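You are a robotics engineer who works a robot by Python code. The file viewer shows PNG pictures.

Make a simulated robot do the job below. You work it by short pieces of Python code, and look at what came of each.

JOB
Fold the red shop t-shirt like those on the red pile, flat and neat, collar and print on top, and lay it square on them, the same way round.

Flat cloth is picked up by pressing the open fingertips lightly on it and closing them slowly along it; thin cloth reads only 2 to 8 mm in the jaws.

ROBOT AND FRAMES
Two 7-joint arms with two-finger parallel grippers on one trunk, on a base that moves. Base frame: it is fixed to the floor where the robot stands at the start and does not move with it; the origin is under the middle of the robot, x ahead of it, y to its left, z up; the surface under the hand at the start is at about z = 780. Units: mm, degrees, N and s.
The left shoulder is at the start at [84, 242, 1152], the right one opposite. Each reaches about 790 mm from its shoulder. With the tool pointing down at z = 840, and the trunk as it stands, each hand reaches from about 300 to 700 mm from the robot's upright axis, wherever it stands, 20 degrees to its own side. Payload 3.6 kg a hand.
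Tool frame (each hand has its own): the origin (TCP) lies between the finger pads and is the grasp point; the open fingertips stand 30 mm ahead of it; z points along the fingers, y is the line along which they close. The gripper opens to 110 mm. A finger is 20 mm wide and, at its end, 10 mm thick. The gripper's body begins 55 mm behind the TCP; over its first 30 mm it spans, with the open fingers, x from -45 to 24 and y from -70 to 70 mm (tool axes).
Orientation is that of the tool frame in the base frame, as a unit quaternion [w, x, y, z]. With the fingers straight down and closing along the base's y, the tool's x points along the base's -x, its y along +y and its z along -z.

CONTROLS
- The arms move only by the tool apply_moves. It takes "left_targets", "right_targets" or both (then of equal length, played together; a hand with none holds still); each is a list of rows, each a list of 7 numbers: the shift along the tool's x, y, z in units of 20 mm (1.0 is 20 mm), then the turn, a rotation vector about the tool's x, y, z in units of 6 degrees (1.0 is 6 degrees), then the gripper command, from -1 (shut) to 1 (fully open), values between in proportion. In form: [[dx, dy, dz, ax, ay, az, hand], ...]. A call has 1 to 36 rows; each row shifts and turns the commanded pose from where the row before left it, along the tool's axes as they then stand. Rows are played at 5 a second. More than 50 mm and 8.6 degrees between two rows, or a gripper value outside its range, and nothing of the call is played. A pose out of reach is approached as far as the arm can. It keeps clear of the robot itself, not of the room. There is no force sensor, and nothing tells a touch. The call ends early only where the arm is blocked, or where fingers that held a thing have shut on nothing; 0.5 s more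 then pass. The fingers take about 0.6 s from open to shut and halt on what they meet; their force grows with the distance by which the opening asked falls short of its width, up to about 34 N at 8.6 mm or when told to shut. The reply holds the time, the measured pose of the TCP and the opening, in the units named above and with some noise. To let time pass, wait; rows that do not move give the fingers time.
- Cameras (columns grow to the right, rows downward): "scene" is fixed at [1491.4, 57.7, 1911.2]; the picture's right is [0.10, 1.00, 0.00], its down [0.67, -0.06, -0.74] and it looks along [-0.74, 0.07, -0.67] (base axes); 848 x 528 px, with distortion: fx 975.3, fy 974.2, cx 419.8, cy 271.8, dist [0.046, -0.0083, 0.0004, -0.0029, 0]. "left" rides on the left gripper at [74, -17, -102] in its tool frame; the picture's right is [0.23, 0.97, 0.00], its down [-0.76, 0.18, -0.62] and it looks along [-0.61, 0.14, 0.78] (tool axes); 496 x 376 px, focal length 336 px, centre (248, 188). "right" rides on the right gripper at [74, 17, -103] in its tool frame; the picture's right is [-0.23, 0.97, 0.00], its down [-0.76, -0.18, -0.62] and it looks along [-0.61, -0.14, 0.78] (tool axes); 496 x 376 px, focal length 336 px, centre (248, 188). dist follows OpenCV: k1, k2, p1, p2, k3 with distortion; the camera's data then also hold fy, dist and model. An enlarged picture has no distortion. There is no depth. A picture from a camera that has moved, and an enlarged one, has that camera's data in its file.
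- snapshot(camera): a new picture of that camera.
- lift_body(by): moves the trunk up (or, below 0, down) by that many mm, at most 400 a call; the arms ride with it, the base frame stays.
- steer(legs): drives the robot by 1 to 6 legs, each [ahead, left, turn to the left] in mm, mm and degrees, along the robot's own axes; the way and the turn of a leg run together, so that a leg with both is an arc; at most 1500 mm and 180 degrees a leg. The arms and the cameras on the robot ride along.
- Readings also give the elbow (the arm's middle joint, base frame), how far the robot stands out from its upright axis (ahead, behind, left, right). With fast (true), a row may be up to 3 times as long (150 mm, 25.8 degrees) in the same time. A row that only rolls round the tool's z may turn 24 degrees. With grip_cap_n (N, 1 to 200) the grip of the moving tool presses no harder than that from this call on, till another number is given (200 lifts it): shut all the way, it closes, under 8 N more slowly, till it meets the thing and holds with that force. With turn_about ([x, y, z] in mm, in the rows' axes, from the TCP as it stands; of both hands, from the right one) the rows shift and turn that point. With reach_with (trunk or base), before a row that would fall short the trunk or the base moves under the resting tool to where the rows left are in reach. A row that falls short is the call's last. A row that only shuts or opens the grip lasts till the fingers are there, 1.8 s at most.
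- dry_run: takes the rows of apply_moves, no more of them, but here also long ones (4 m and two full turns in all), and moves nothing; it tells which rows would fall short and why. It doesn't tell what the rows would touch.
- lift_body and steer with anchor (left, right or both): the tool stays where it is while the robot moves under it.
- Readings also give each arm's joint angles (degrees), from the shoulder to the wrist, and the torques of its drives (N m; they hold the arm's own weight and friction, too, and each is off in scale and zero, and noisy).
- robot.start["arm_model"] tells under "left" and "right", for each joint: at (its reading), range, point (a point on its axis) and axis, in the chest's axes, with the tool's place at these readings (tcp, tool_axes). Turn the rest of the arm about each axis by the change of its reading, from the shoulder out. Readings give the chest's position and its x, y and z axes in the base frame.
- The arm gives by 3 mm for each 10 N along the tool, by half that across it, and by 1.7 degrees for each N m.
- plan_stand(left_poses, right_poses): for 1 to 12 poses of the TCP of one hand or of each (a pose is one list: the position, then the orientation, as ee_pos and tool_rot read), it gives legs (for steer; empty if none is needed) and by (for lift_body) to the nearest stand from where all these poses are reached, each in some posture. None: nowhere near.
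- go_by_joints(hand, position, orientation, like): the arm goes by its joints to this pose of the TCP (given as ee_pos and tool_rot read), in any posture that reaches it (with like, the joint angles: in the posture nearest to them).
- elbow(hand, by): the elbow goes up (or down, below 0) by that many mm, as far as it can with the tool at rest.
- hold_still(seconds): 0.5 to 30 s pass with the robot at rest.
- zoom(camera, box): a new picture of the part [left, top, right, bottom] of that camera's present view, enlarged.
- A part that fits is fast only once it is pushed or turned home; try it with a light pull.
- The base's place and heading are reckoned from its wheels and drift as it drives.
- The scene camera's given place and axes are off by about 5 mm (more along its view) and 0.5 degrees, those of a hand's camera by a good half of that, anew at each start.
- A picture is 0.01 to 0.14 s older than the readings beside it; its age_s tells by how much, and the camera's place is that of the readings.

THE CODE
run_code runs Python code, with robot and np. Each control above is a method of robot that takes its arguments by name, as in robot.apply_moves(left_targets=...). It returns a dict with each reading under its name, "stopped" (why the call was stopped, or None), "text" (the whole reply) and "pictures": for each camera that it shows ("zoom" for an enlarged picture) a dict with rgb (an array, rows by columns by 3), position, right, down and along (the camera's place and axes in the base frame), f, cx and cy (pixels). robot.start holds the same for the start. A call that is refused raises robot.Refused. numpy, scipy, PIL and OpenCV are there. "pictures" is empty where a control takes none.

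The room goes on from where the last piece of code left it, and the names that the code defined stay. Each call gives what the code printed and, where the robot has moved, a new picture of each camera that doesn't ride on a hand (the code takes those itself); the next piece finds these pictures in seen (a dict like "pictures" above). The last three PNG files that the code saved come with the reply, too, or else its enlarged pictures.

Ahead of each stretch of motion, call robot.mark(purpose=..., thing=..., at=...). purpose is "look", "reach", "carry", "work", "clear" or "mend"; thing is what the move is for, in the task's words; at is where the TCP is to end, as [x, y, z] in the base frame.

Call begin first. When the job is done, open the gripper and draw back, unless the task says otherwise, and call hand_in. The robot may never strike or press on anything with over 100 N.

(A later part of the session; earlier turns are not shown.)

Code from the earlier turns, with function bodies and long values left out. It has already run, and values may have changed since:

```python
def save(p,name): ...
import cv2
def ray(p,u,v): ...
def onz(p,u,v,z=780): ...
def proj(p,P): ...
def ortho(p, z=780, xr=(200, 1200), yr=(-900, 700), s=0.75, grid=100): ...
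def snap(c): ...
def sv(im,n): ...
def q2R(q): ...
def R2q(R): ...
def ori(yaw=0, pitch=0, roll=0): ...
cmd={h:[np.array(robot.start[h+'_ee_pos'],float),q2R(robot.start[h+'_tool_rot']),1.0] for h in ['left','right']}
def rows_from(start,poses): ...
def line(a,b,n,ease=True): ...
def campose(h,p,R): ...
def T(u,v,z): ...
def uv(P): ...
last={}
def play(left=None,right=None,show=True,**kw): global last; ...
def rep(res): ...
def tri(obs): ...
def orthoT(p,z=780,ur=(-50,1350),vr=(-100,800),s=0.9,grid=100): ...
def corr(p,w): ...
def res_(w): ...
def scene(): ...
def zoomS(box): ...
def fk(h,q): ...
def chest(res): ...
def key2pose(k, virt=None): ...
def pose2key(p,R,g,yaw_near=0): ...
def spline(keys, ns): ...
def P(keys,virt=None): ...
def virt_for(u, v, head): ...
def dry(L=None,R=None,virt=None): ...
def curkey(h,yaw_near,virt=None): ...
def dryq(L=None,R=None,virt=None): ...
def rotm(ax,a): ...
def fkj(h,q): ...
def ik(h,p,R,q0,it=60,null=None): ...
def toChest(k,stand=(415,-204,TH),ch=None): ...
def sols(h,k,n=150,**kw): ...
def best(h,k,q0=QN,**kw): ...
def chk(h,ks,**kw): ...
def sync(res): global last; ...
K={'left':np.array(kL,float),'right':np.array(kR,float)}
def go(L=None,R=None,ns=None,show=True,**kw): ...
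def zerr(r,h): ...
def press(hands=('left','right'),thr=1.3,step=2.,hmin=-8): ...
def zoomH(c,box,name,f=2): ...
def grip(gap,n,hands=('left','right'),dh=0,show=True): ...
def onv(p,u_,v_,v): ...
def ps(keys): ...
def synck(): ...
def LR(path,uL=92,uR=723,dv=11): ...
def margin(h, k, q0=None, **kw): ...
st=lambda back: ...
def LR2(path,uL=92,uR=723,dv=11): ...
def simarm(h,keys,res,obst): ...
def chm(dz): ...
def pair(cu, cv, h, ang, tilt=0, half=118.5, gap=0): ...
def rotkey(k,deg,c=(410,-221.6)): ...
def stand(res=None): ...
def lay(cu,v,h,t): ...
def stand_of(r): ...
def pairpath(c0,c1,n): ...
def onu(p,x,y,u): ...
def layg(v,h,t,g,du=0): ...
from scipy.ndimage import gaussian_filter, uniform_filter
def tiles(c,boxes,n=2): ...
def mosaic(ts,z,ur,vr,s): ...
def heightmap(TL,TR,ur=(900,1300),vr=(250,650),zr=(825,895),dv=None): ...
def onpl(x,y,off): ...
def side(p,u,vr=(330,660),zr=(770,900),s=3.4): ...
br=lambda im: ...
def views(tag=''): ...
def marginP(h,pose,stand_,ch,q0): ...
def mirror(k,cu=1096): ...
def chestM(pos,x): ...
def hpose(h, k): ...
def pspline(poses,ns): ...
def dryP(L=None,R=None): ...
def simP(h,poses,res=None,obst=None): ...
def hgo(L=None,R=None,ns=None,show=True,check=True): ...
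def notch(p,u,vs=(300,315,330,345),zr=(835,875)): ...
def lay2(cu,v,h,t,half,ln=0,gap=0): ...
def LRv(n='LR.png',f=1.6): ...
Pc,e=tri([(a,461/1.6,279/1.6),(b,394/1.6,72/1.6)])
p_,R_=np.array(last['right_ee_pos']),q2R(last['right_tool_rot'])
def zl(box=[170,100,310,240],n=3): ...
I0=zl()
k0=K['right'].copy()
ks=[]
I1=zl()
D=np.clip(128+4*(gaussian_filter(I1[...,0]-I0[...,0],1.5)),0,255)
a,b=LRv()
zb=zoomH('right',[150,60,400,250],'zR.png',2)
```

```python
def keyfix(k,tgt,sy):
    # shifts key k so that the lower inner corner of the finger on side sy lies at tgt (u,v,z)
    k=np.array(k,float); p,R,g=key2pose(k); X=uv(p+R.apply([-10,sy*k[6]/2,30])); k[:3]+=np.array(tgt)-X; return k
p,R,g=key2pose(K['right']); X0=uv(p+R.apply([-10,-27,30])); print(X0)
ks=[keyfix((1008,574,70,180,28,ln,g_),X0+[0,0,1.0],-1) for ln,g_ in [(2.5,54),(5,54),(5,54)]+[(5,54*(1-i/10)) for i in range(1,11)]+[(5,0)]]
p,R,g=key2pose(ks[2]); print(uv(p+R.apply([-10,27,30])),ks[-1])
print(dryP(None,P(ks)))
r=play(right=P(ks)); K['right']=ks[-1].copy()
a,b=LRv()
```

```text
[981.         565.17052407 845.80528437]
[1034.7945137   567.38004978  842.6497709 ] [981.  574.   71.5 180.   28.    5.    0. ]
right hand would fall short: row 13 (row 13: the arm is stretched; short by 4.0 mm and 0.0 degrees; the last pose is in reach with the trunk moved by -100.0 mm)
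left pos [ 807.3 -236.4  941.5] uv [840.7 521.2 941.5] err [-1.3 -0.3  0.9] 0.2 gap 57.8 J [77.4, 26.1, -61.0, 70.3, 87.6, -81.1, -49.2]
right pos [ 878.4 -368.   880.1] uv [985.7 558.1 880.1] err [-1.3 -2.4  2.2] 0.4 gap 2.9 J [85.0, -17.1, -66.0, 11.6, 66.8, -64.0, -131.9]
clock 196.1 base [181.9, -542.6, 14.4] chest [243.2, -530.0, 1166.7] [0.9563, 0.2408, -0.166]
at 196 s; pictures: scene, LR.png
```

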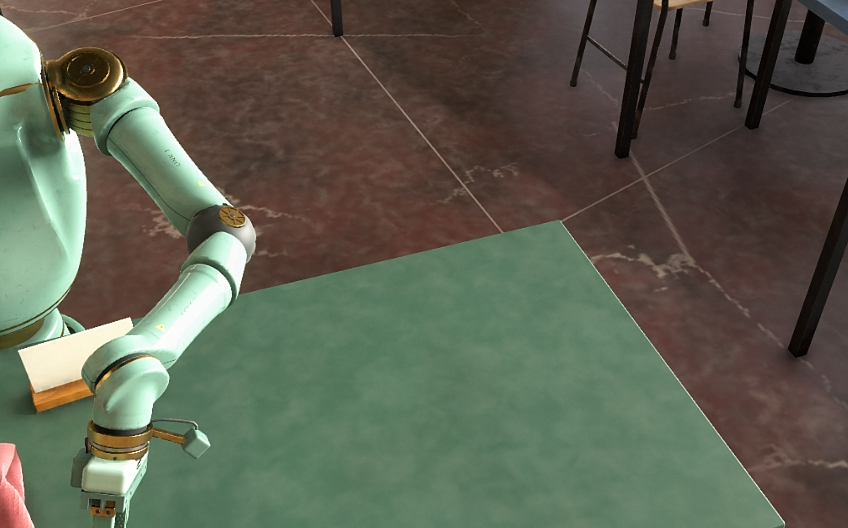

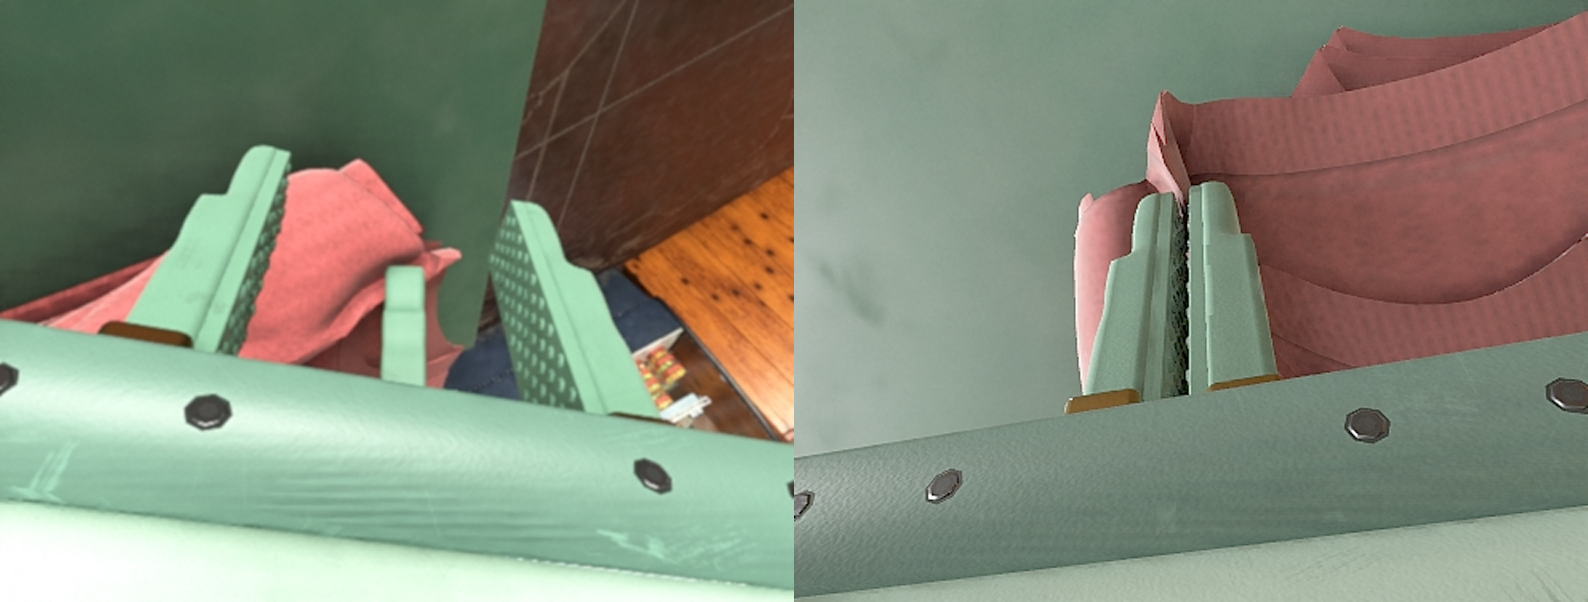

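```python
R_=[(990,560,120,180,28,2,0),(1020,525,175,172,25,0,0)]
robot.mark(purpose='mend',thing='red shop t-shirt',at=key2pose(R_[-1])[0].round().tolist())
r=go(None,R_,[5,5])
a,b=LRv()
```

```text
left pos [ 807.9 -236.3  941.2] uv [840.7 521.8 941.2] err [-0.7 -0.2  0.6] 0.2 gap 57.8 J [77.5, 26.2, -61.0, 70.5, 87.7, -81.3, -49.0]
right pos [ 841.3 -415.2  983.5] uv [1022.4  510.6  983.5] err [-1.1 -2.7  1.3] 0.2 gap 2.9 J [87.0, 4.3, -66.7, 60.5, 81.0, -104.2, -89.9]
clock 198.6 base [182.0, -542.6, 14.4] chest [244.0, -529.7, 1166.0] [0.9561, 0.2405, -0.1674]
at 199 s; pictures: scene, LR.png
```

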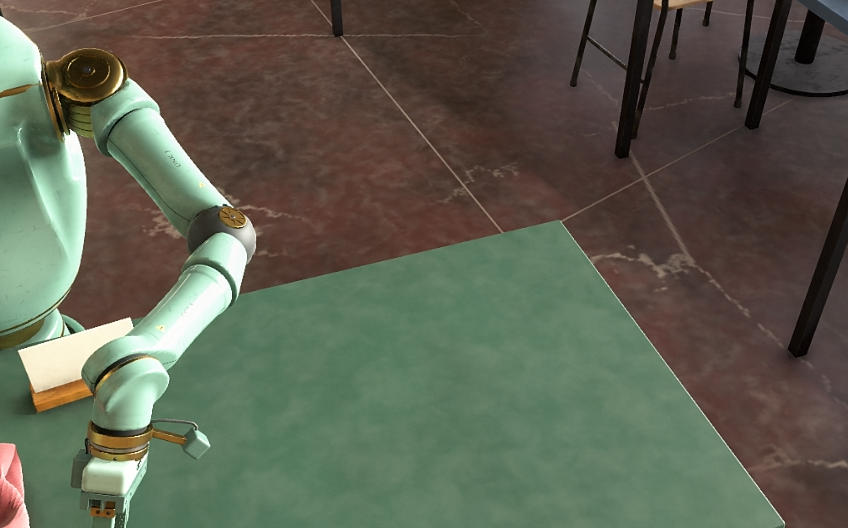

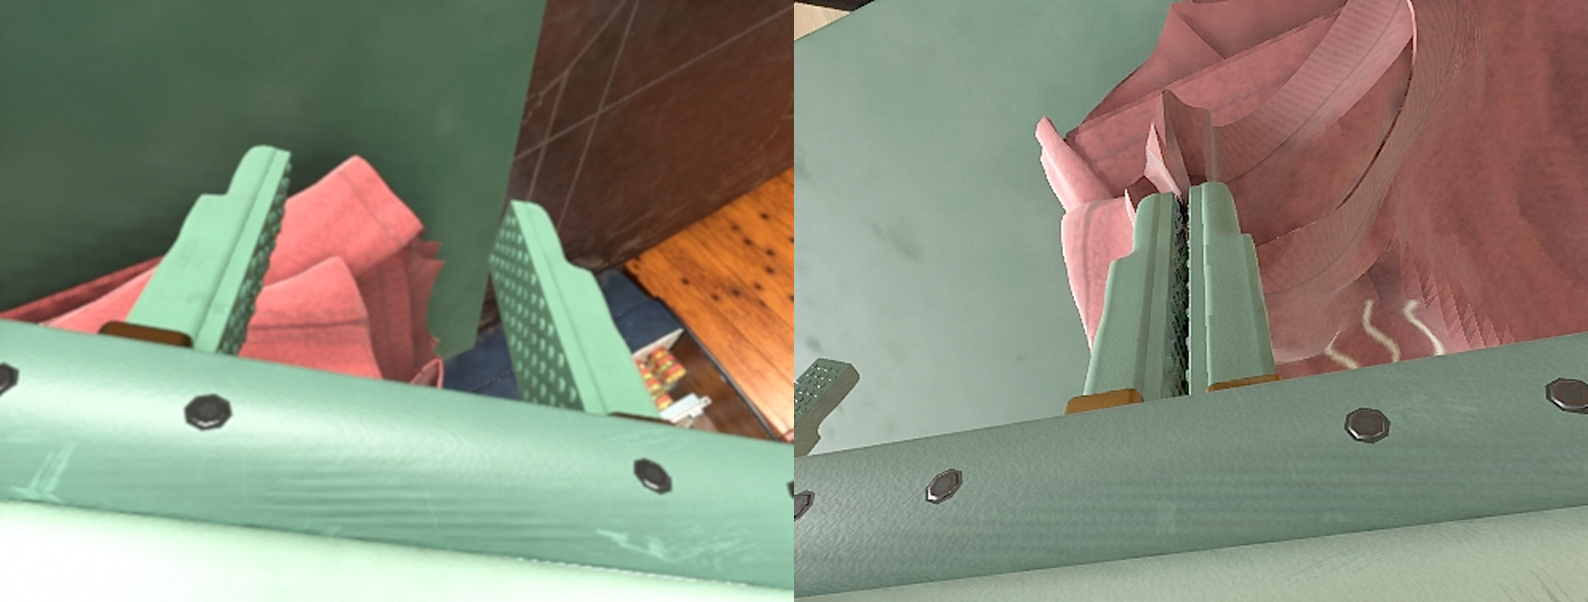

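```python
R_=[(1090,440,240,158,20,0,0),(1150,385,265,148,16,0,0)]
L_=[(890,540,160,-140,27,-8,54),(985,552,125,-180,28,0,52)]
pl=P(spline([K['left']]+[np.array(k,float) for k in L_],[7,7])); pr=P(spline([K['right']]+[np.array(k,float) for k in R_],[6,8]))
t_=dryP(pl,pr); print(t_)
def rowmax(pl,pr):
    for h,pp in (('left',pl),('right',pr)):
        if pp:
            rr=np.array(rows_from(cmd[h],pp)); print(h,len(pp),round(np.linalg.norm(rr[:,:3],axis=1).max()*20,1),round(np.linalg.norm(rr[:,3:6],axis=1).max()*6,1))
rowmax(pl,pr)
if 'every row' in t_:
    robot.mark(purpose='mend',thing='red shop t-shirt',at=key2pose(L_[-1])[0].round().tolist())
    r=play(left=pl,right=pr); K['left']=np.array(L_[-1],float);K['right']=np.array(R_[-1],float)
    a,b=LRv()
    sv(orthoT(a,z=845,ur=(880,1140),vr=(430,650),s=3,grid=50),'oL.png')
```

```text
every row is in reach
left 14 21.8 7.6
right 14 28.9 3.3
left pos [ 857.6 -372.4  931.9] uv [984.9 536.8 931.9] err [-1.1 -0.1  0.4] 0.2 gap 51.7 J [87.2, -4.5, -75.4, 43.0, 74.2, -85.5, -106.5]
right pos [ 741.1 -574.  1074.4] uv [1152.   374.7 1074.4] err [-1.4 -2.4  0.6] 0.2 gap 2.9 J [97.8, 36.3, -70.3, 103.7, 123.2, -127.5, -39.1]
clock 202.2 base [182.0, -542.6, 14.4] chest [244.0, -529.8, 1166.0] [0.9561, 0.2405, -0.1675]
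at 202 s; pictures: scene, LR.png, oL.png
```

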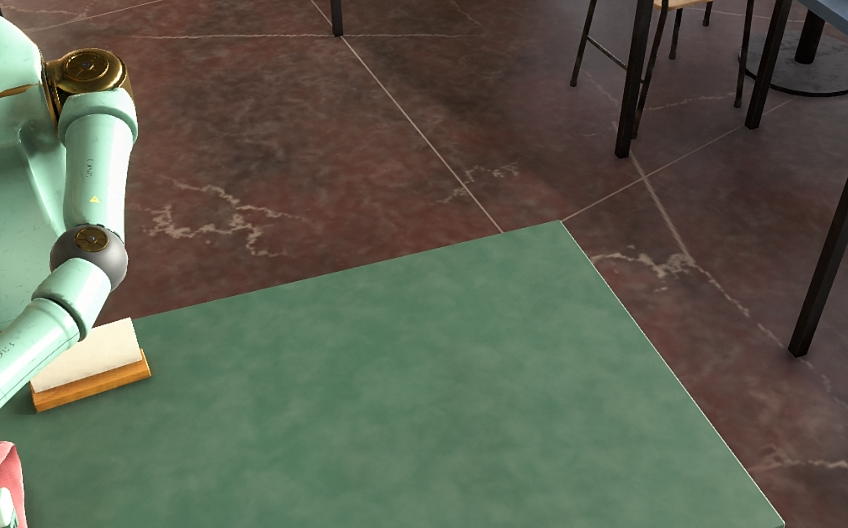

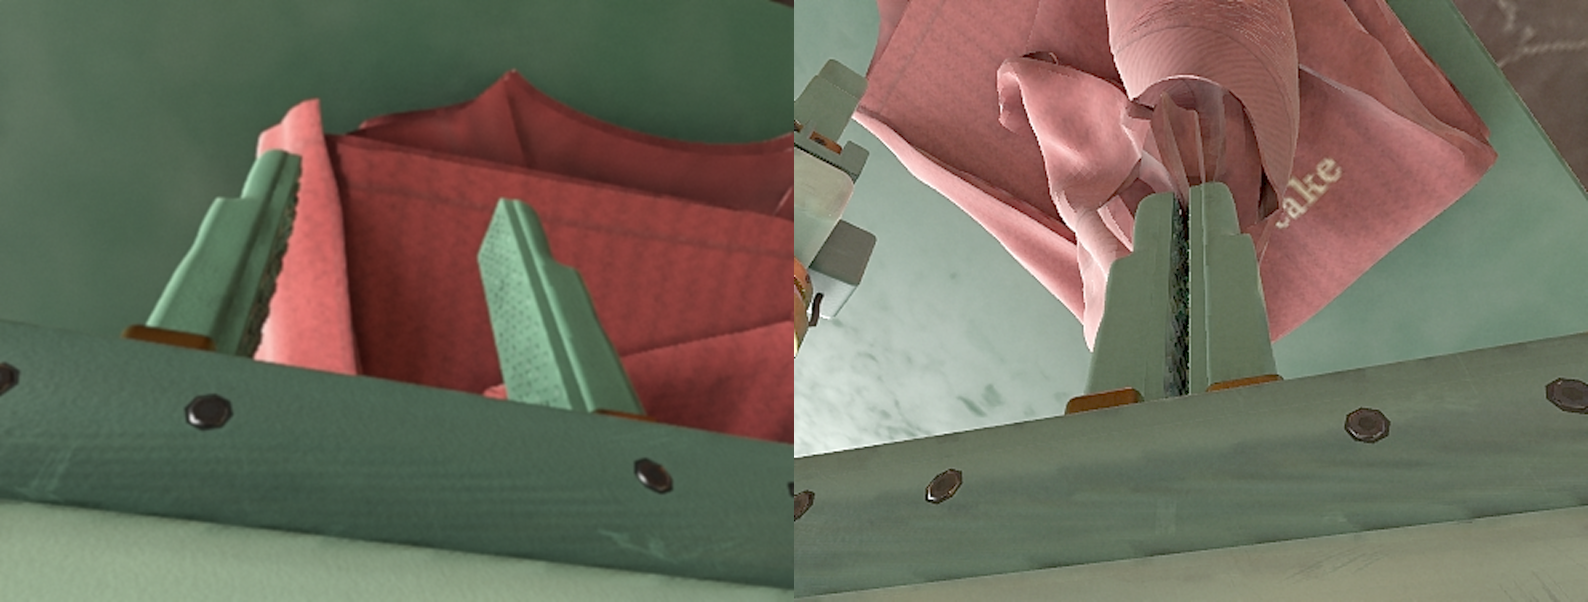

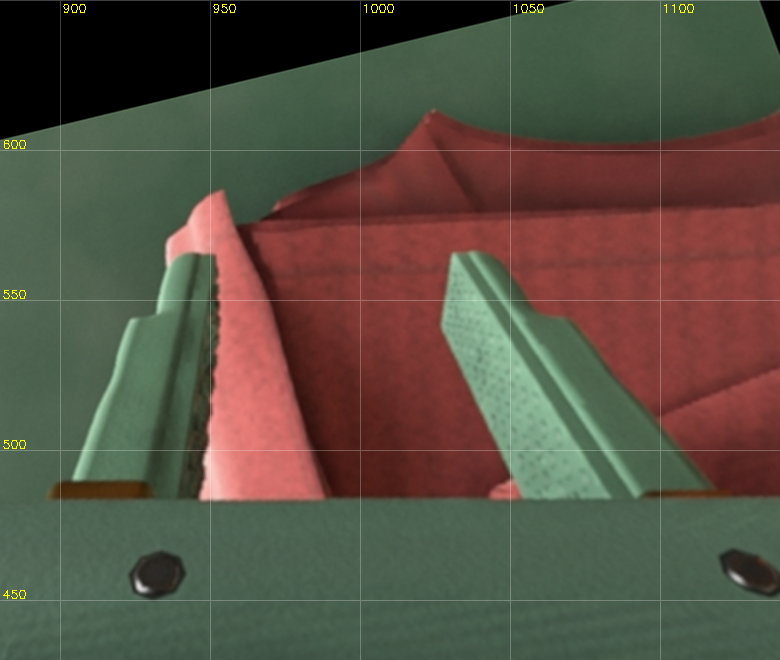

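```python
L_=[(1003,558,68,-180,28,0,54)]
print(dryq(L_+[(1003,558,60,-180,28,0,54)],None))
robot.mark(purpose='mend',thing='red shop t-shirt',at=key2pose(L_[-1])[0].round().tolist())
r=go(L_,None,[6]); print(zerr(r,'left'))
if zerr(r,'left')<2.3: r=press(hands=('left',),thr=2.3,step=2.,hmin=58)
a,b=LRv()
```

```text
every row is in reach
left pos [ 867.4 -388.8  876.6] uv [1003.1  542.4  876.6] err [-1.5 -0.5  2.1] 0.4 gap 53.8 J [85.0, -17.7, -76.0, 16.6, 69.6, -70.0, -120.7]
right pos [ 740.6 -574.  1074.5] uv [1151.9  374.3 1074.5] err [-1.9 -2.4  0.7] 0.2 gap 2.9 J [97.8, 36.3, -70.2, 103.7, 123.1, -127.5, -39.1]
clock 204.0 base [181.9, -542.6, 14.4] chest [243.5, -530.0, 1166.1] [0.9562, 0.2406, -0.167]
2.111572214232183
left 66.0 3.8 [19.53, -1.84, 1.77, 1.55] | 204.5
at 205 s; pictures: scene, LR.png
```

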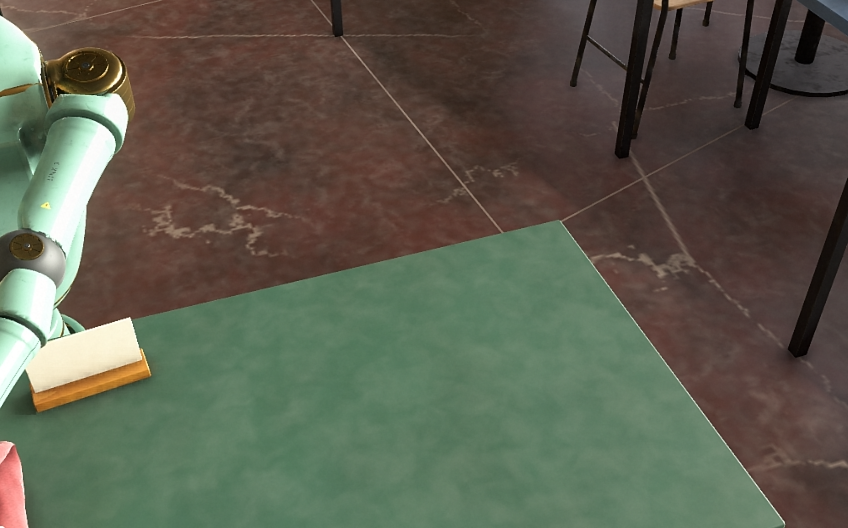

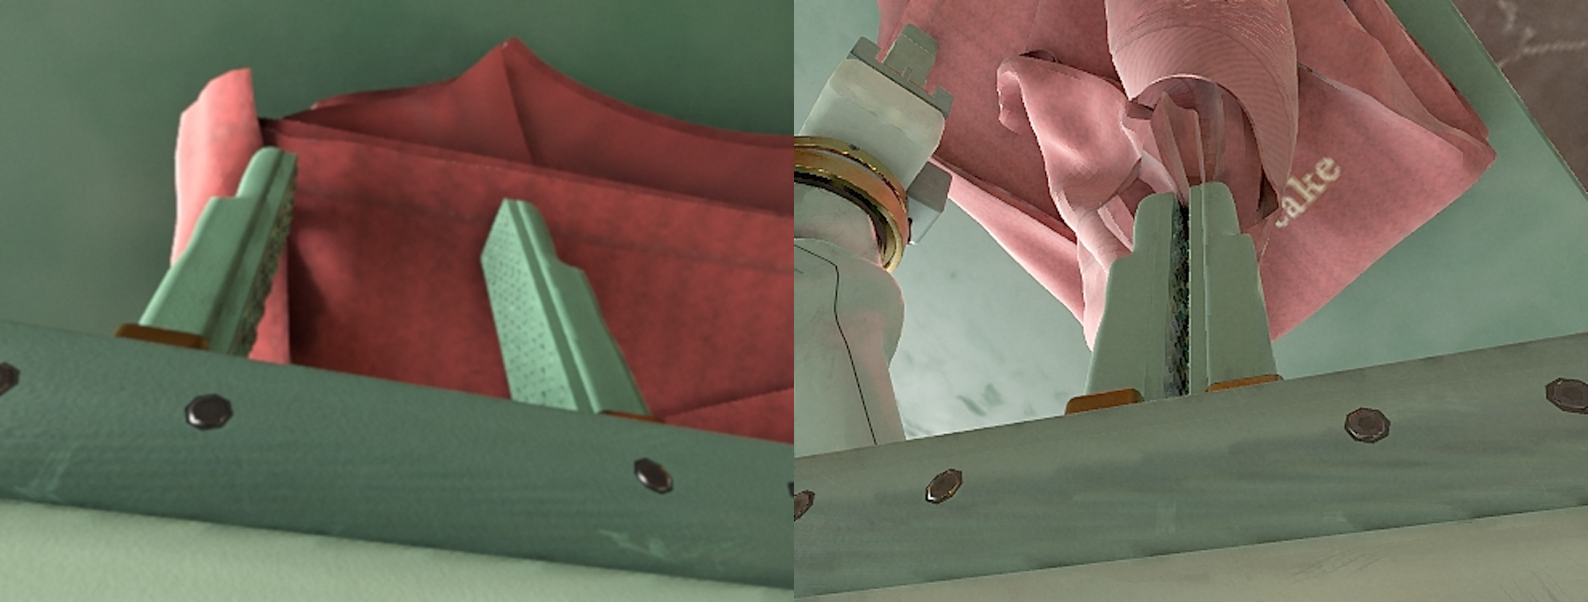

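```python
k0=K['left'].copy(); ks=[]
for i in range(0,11):
    k=k0.copy(); k[5]=2; k[2]=66; k[6]=54*(1-i/10); ks.append(k)
ks.append(ks[-1])
r=play(left=P(ks)); K['left']=ks[-1].copy()
a,b=LRv()
```

```text
left pos [ 866.4 -389.8  875.9] uv [1003.9  541.1  875.9] err [-2.7 -0.5  3.4] 0.6 gap 2.5 J [84.2, -20.3, -67.4, 12.5, 60.4, -69.7, -122.0]
right pos [ 740.4 -574.4 1074.7] uv [1152.2  374.  1074.7] err [-2.1 -2.8  0.9] 0.2 gap 2.9 J [97.7, 36.3, -70.2, 103.7, 123.0, -127.5, -39.1]
clock 209.7 base [182.0, -542.6, 14.4] chest [242.9, -530.2, 1166.8] [0.9563, 0.2406, -0.1661]
at 210 s; pictures: scene, LR.png
```

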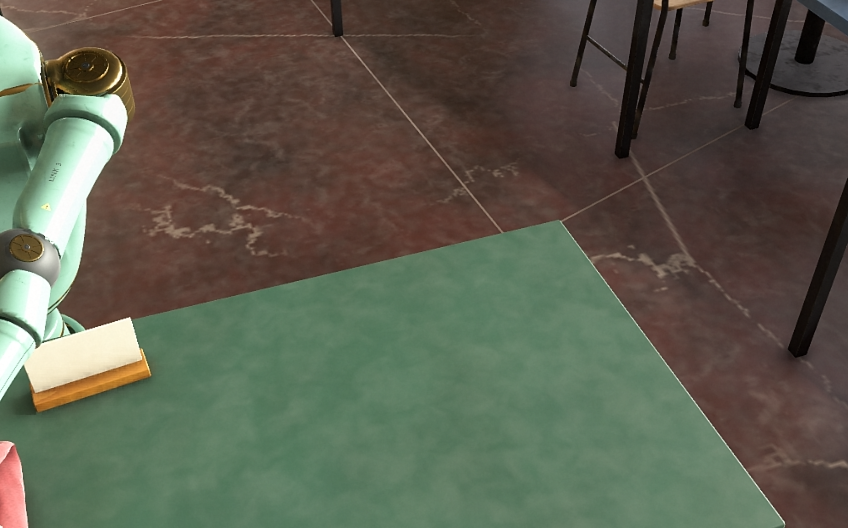

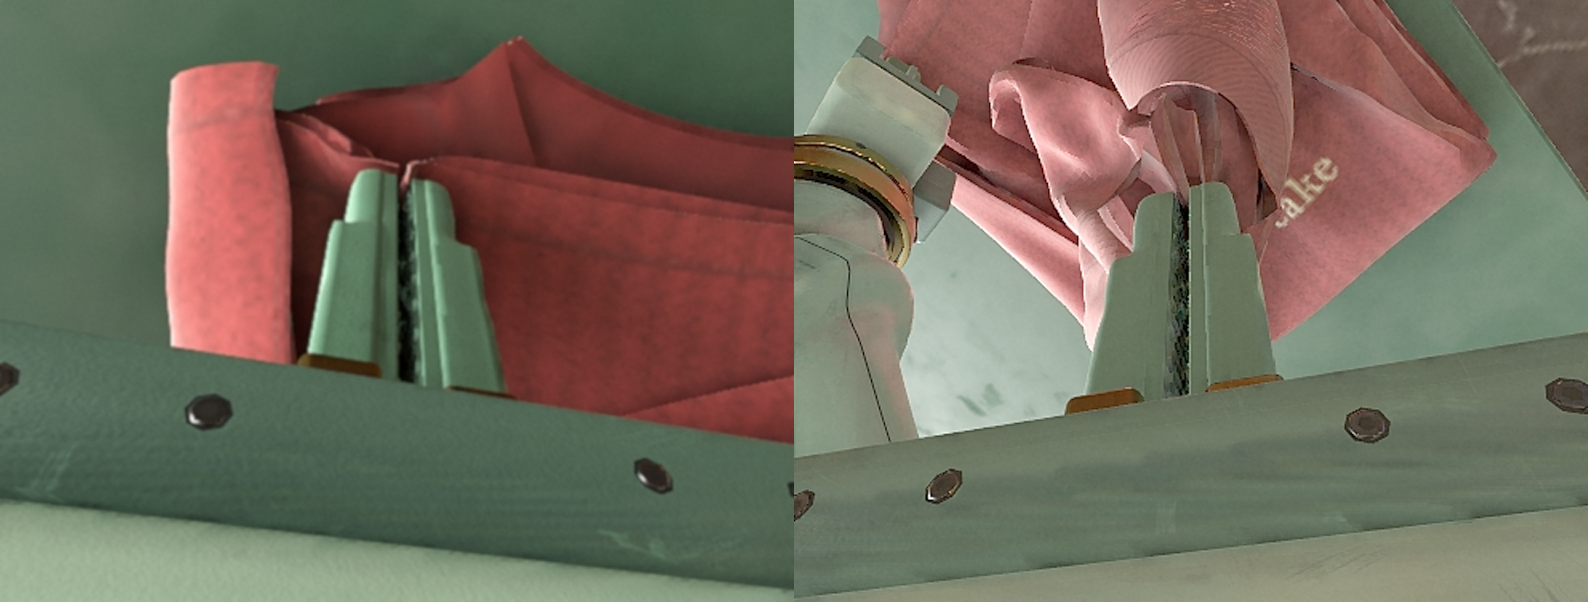

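```python
L_=[(998,550,105,-180,28,0,0),(960,520,170,-168,24,0,0)]
robot.mark(purpose='mend',thing='red shop t-shirt',at=key2pose(L_[-1])[0].round().tolist())
r=go(L_,None,[4,5])
a,b=LRv()
zb=zoomH('left',[190,60,320,160],'zL.png',2)
```

```text
left pos [ 822.4 -355.2  978. ] uv [959.6 506.9 978. ] err [-1.   0.2  0.6] 0.1 gap 2.5 J [77.3, -2.9, -46.0, 59.3, 66.5, -115.1, -89.6]
right pos [ 741.  -573.9 1074.4] uv [1151.9  374.7 1074.4] err [-1.5 -2.3  0.6] 0.2 gap 2.9 J [97.7, 36.3, -70.2, 103.7, 123.0, -127.5, -39.1]
clock 212.0 base [182.0, -542.6, 14.4] chest [243.7, -530.1, 1166.5] [0.9562, 0.2406, -0.1668]
at 212 s; pictures: scene, LR.png, zL.png
```

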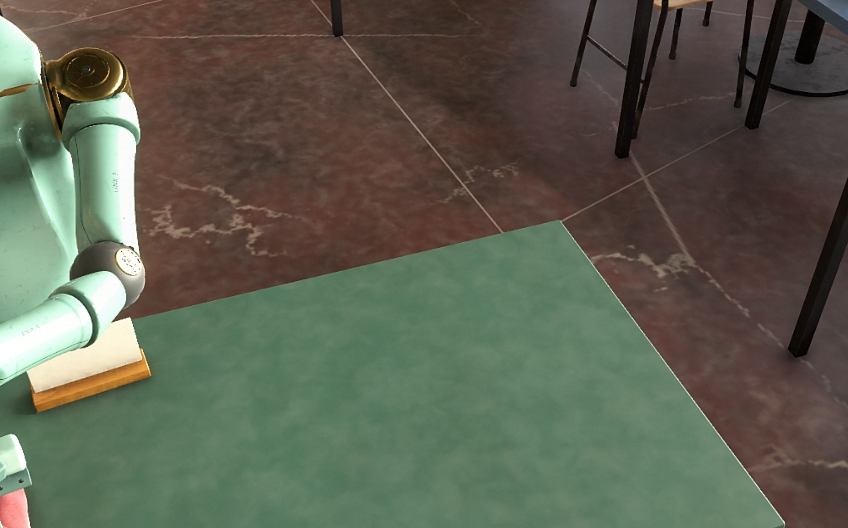

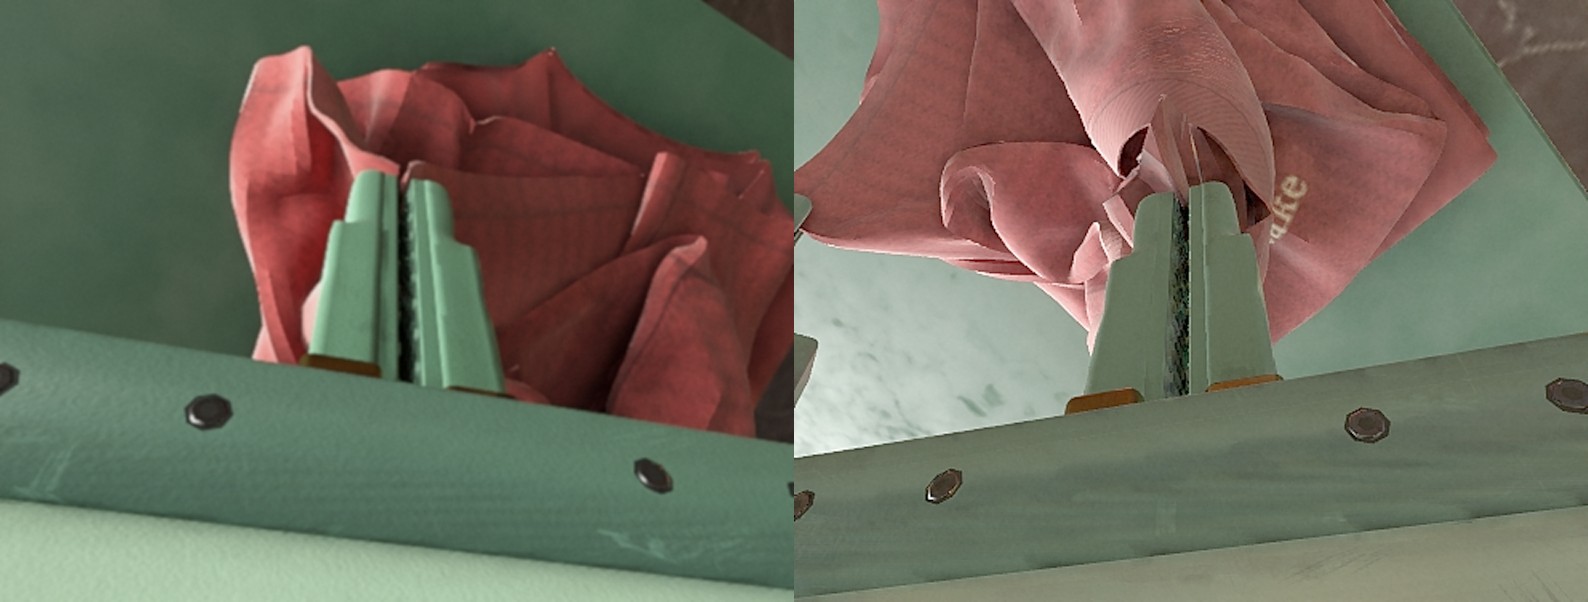

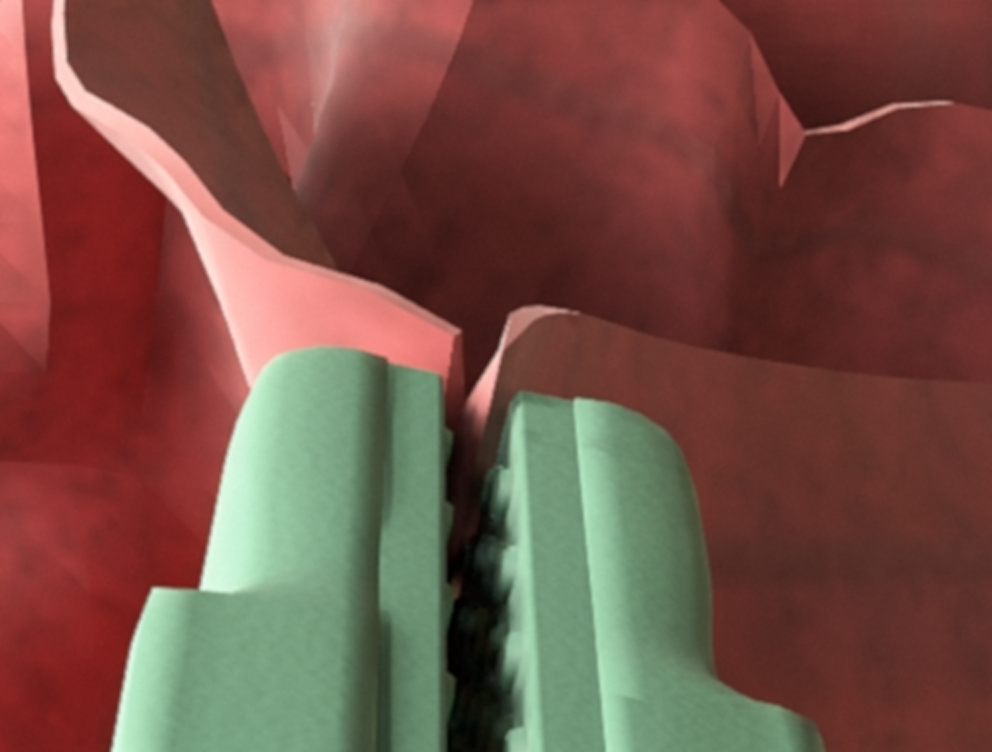

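```python
za=robot.zoom(camera='left',box=[120,10,340,190])['pictures']['zoom']
sv(br(cv2.resize(np.asarray(za['rgb']),None,fx=2,fy=2,interpolation=cv2.INTER_CUBIC)),'zL.png')
zb=robot.zoom(camera='right',box=[0,0,280,230])['pictures']['zoom']
sv(br(cv2.resize(np.asarray(zb['rgb']),None,fx=2,fy=2,interpolation=cv2.INTER_CUBIC)),'zR.png')
print(uv(za['position']),uv(zb['position']))
```

```text
[ 928.2872947  528.3741274 1099.9      ] [1205.8928322   396.78060343 1188.        ]
at 213 s; pictures: zL.png, zR.png
```

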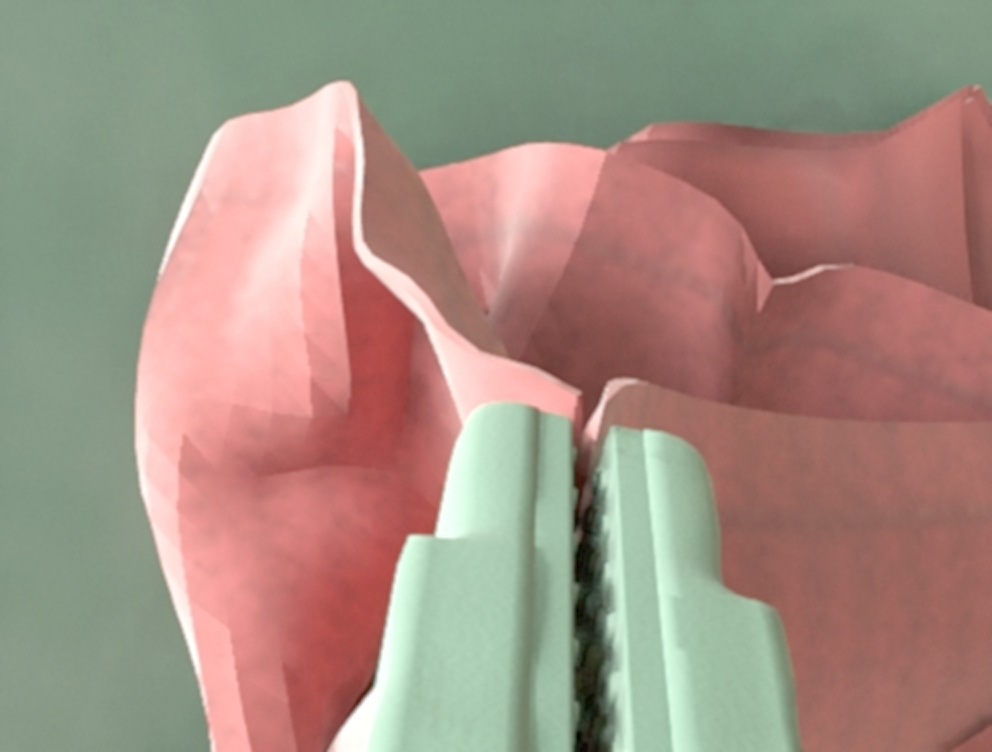

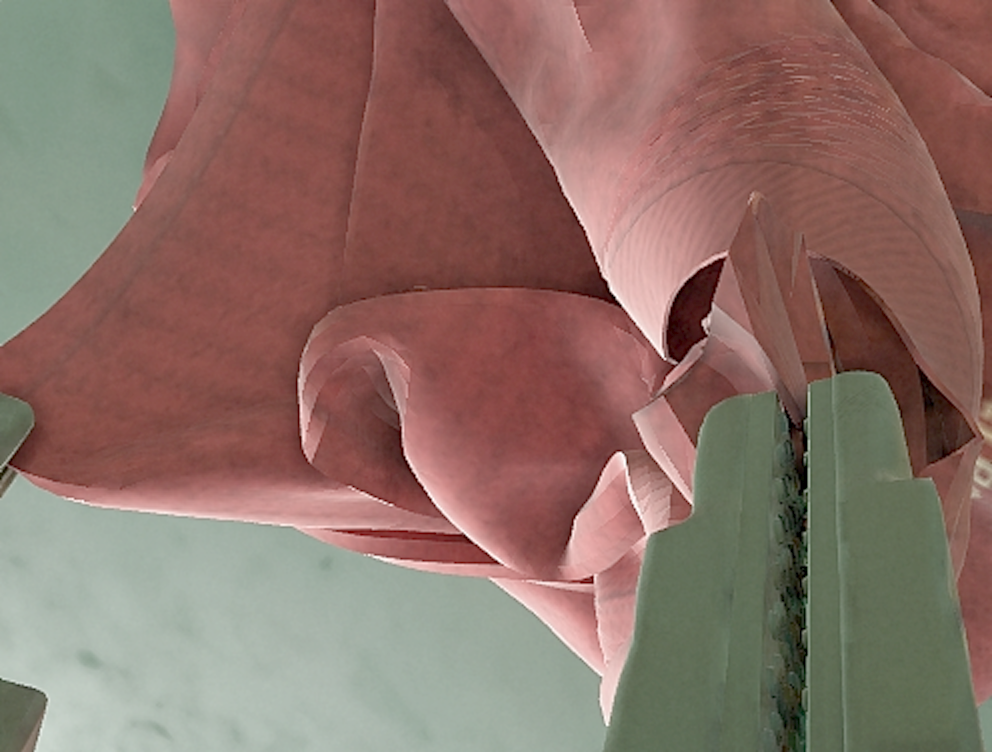

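```python
for (ue,ve,t,ln) in [(1135,545,40,-18),(1135,535,38,-15),(1120,545,38,-12),(1150,540,42,-22)]:
    L_=[(1035,540,165,-175,32,ln/2,0),(ue,ve,80,-180,t,ln,0)]
    R_=[(1200,360,255,140,14,0,0),(1235,340,240,135,12,0,0)]
    pl=P(spline([K['left']]+[np.array(k,float) for k in L_],[5,7])); pr=P(spline([K['right']]+[np.array(k,float) for k in R_],[5,7]))
    print(ue,ve,t,ln,dryP(pl,pr))
```

```text
1135 545 40 -18 every row is in reach
1135 535 38 -15 every row is in reach
1120 545 38 -12 every row is in reach
1150 540 42 -22 every row is in reach
at 213 s; pictures: scene
```

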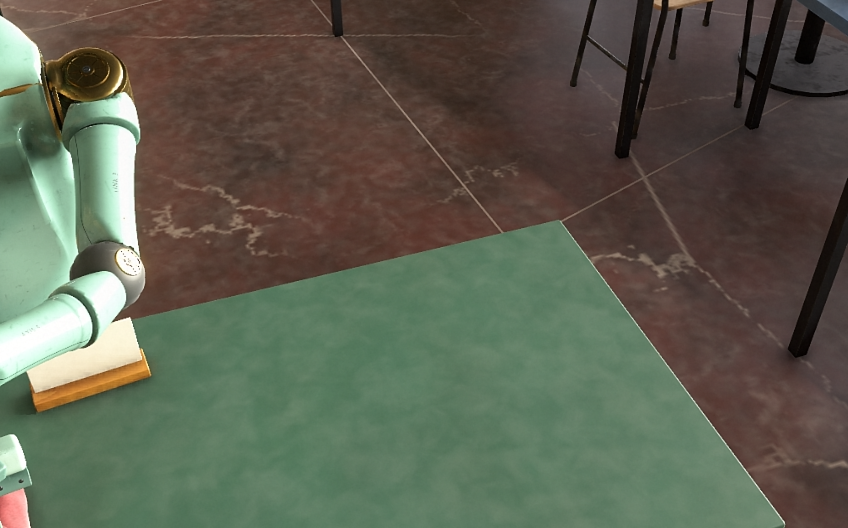

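```python
L_=[(1035,540,165,-175,32,-7,0),(1130,545,82,-180,38,-13,0)]
R_=[(1200,360,255,140,14,0,0),(1235,340,240,135,12,0,0)]
pl=P(spline([K['left']]+[np.array(k,float) for k in L_],[5,7])); pr=P(spline([K['right']]+[np.array(k,float) for k in R_],[5,7]))
t_=dryP(pl,pr); print(t_)
if 'every row' in t_:
    robot.mark(purpose='mend',thing='red shop t-shirt',at=key2pose(L_[-1])[0].round().tolist())
    r=play(left=pl,right=pr); K['left']=np.array(L_[-1],float);K['right']=np.array(R_[-1],float)
    a,b=LRv()
    sv(br(orthoT(a,z=845,ur=(880,1240),vr=(430,650),s=2.6,grid=50)),'oL.png')
```

```text
left hand would fall short: row 11 (row 11: joint 2 at its end; short by 7.0 mm and 0.0 degrees; the last pose is in reach with the trunk moved by -250.0 mm)
at 213 s; pictures: scene
```

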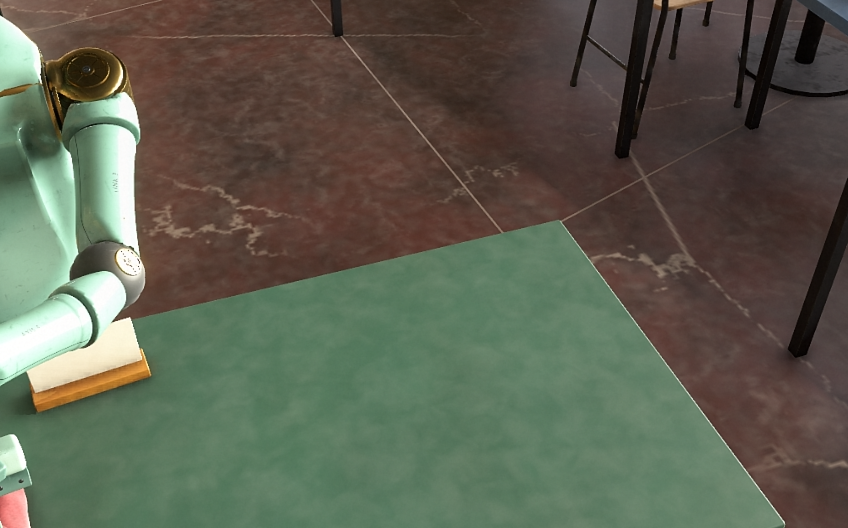

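```python
def mv(L_=None,R_=None,nl=None,nr=None,purpose='mend',thing='red shop t-shirt',dry=False,show=True):
    pl=P(spline([K['left']]+[np.array(k,float) for k in L_],nl)) if L_ else None
    pr=P(spline([K['right']]+[np.array(k,float) for k in R_],nr or nl)) if R_ else None
    rowmax(pl,pr)
    if max(len(pl or []),len(pr or []))<=36: t_=dryP(pl,pr)
    else: t_=dryP(pl[1::2] if pl else None,pr[1::2] if pr else None)
    if dry or 'every row' not in t_: print(t_); return None
    robot.mark(purpose=purpose,thing=thing,at=key2pose((L_ or R_)[-1])[0].round().tolist())
    r=play(left=pl,right=pr,show=show)
    if L_: K['left']=np.array(L_[-1],float)
    if R_: K['right']=np.array(R_[-1],float)
    return r
r=mv([(1035,540,165,-175,32,-9,0),(1135,542,82,-180,40,-18,0)],[(1200,360,255,140,14,0,0),(1235,340,240,135,12,0,0)],[5,7])
if r:
    a,b=LRv()
    sv(br(orthoT(a,z=845,ur=(880,1240),vr=(430,650),s=2.6,grid=50)),'oL.png')
```

```text
left 12 27.0 3.8
right 12 15.1 2.2
left pos [ 878.1 -512.   885.1] uv [1125.2  522.7  885.1] err [-1.   0.2  1.2] 0.3 gap 2.5 J [75.9, -21.8, -59.7, 26.6, 43.0, -52.9, -121.3]
right pos [ 719.2 -666.9 1049.3] uv [1236.8  330.9 1049.3] err [-2.4 -2.4 -0. ] 0.2 gap 2.9 J [94.8, 53.6, -70.3, 114.2, 126.1, -123.3, -33.8]
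clock 216.0 base [182.0, -542.6, 14.4] chest [243.4, -530.0, 1166.6] [0.9562, 0.2407, -0.1665]
at 216 s; pictures: scene, LR.png, oL.png
```

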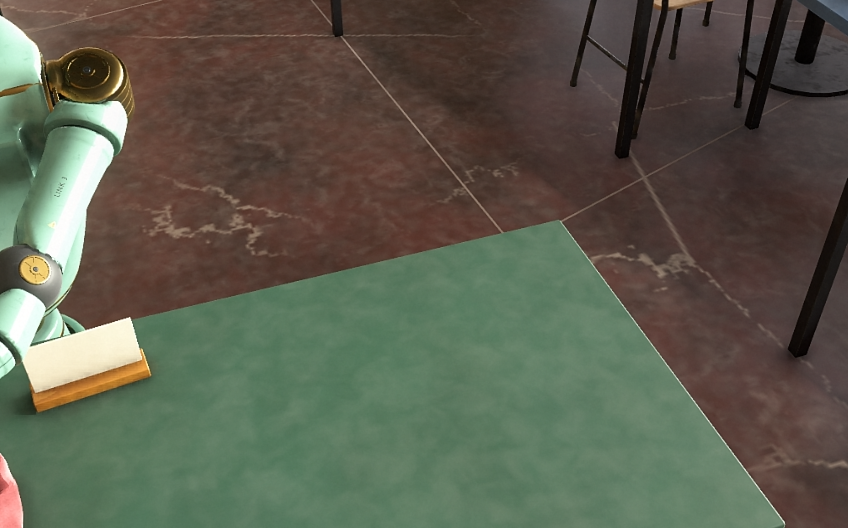

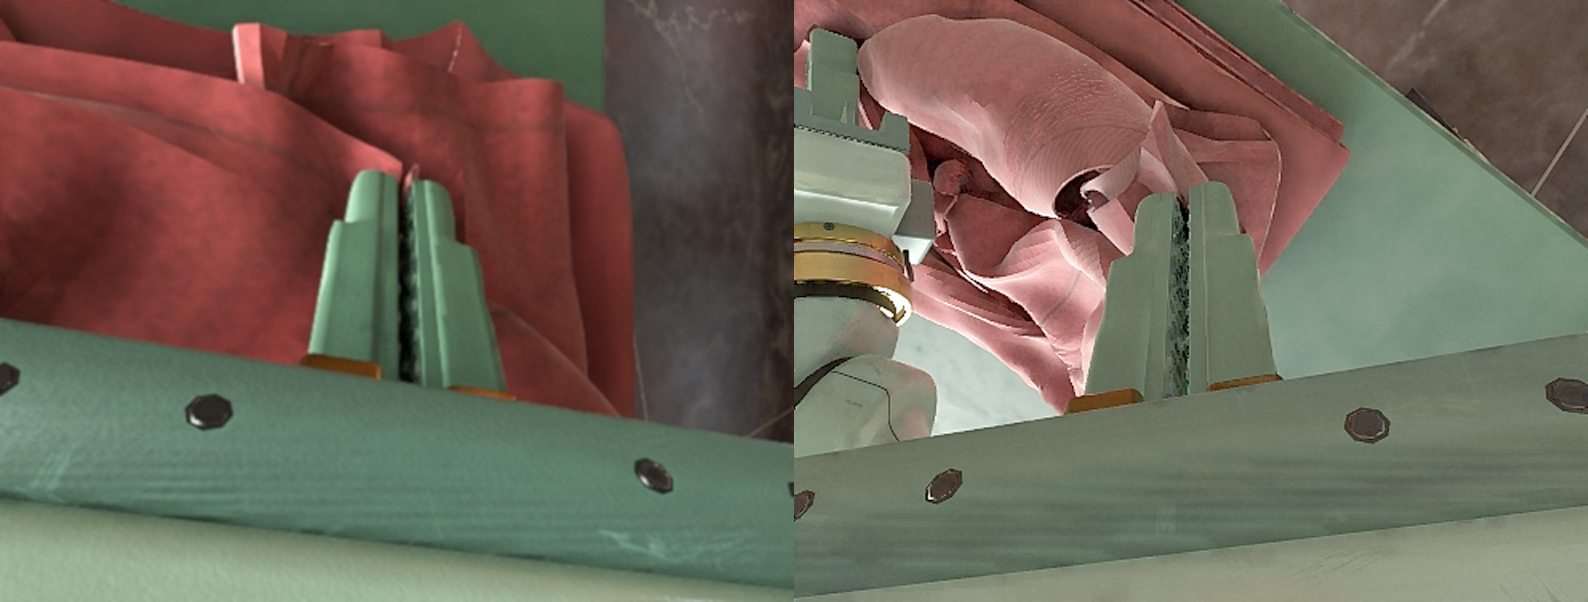

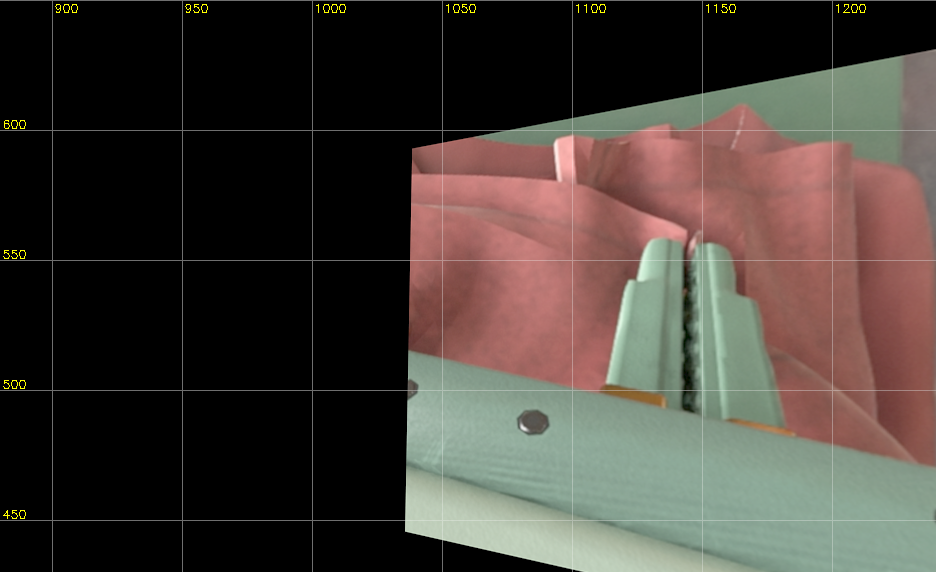

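```python
robot.mark(purpose='mend',thing='red shop t-shirt',at=key2pose((1000,550,135,-180,30,0,50))[0].round().tolist())
k=K['left'].copy();k[6]=26
r=play(left=P([k,k])); K['left']=k
r=mv([(1120,540,115,-180,38,-15,34),(1000,550,135,-180,30,0,50)],None,[3,6])
if r:
    a,b=LRv()
    sv(br(orthoT(a,z=845,ur=(880,1160),vr=(450,650),s=3.2,grid=50)),'oL.png')
```

```text
left pos [ 878.1 -512.5  884.4] uv [1125.7  522.6  884.4] err [-1.  -0.3  0.5] 0.2 gap 25.6 J [75.8, -21.6, -59.5, 26.8, 43.4, -52.9, -121.8]
right pos [ 720.3 -666.9 1049.9] uv [1237.   331.9 1049.9] err [-1.3 -2.4  0.6] 0.2 gap 2.9 J [94.9, 53.5, -70.3, 114.1, 126.2, -123.4, -33.9]
clock 216.7 base [182.0, -542.6, 14.4] chest [243.8, -530.1, 1166.5] [0.9562, 0.2405, -0.1668]
left 9 30.2 4.3
left pos [ 859.2 -387.4  941.2] uv [999.8 534.7 941.2] err [-0.3  0.1  0.2] 0.1 gap 50.6 J [79.1, -10.0, -51.8, 43.5, 53.2, -93.4, -109.7]
right pos [ 720.4 -666.9 1049.9] uv [1237.1  332.  1049.9] err [-1.2 -2.4  0.6] 0.2 gap 2.9 J [94.9, 53.5, -70.3, 114.1, 126.2, -123.4, -33.9]
clock 219.1 base [182.0, -542.6, 14.4] chest [243.7, -530.1, 1166.6] [0.9562, 0.2406, -0.1668]
at 219 s; pictures: scene, LR.png, oL.png
```

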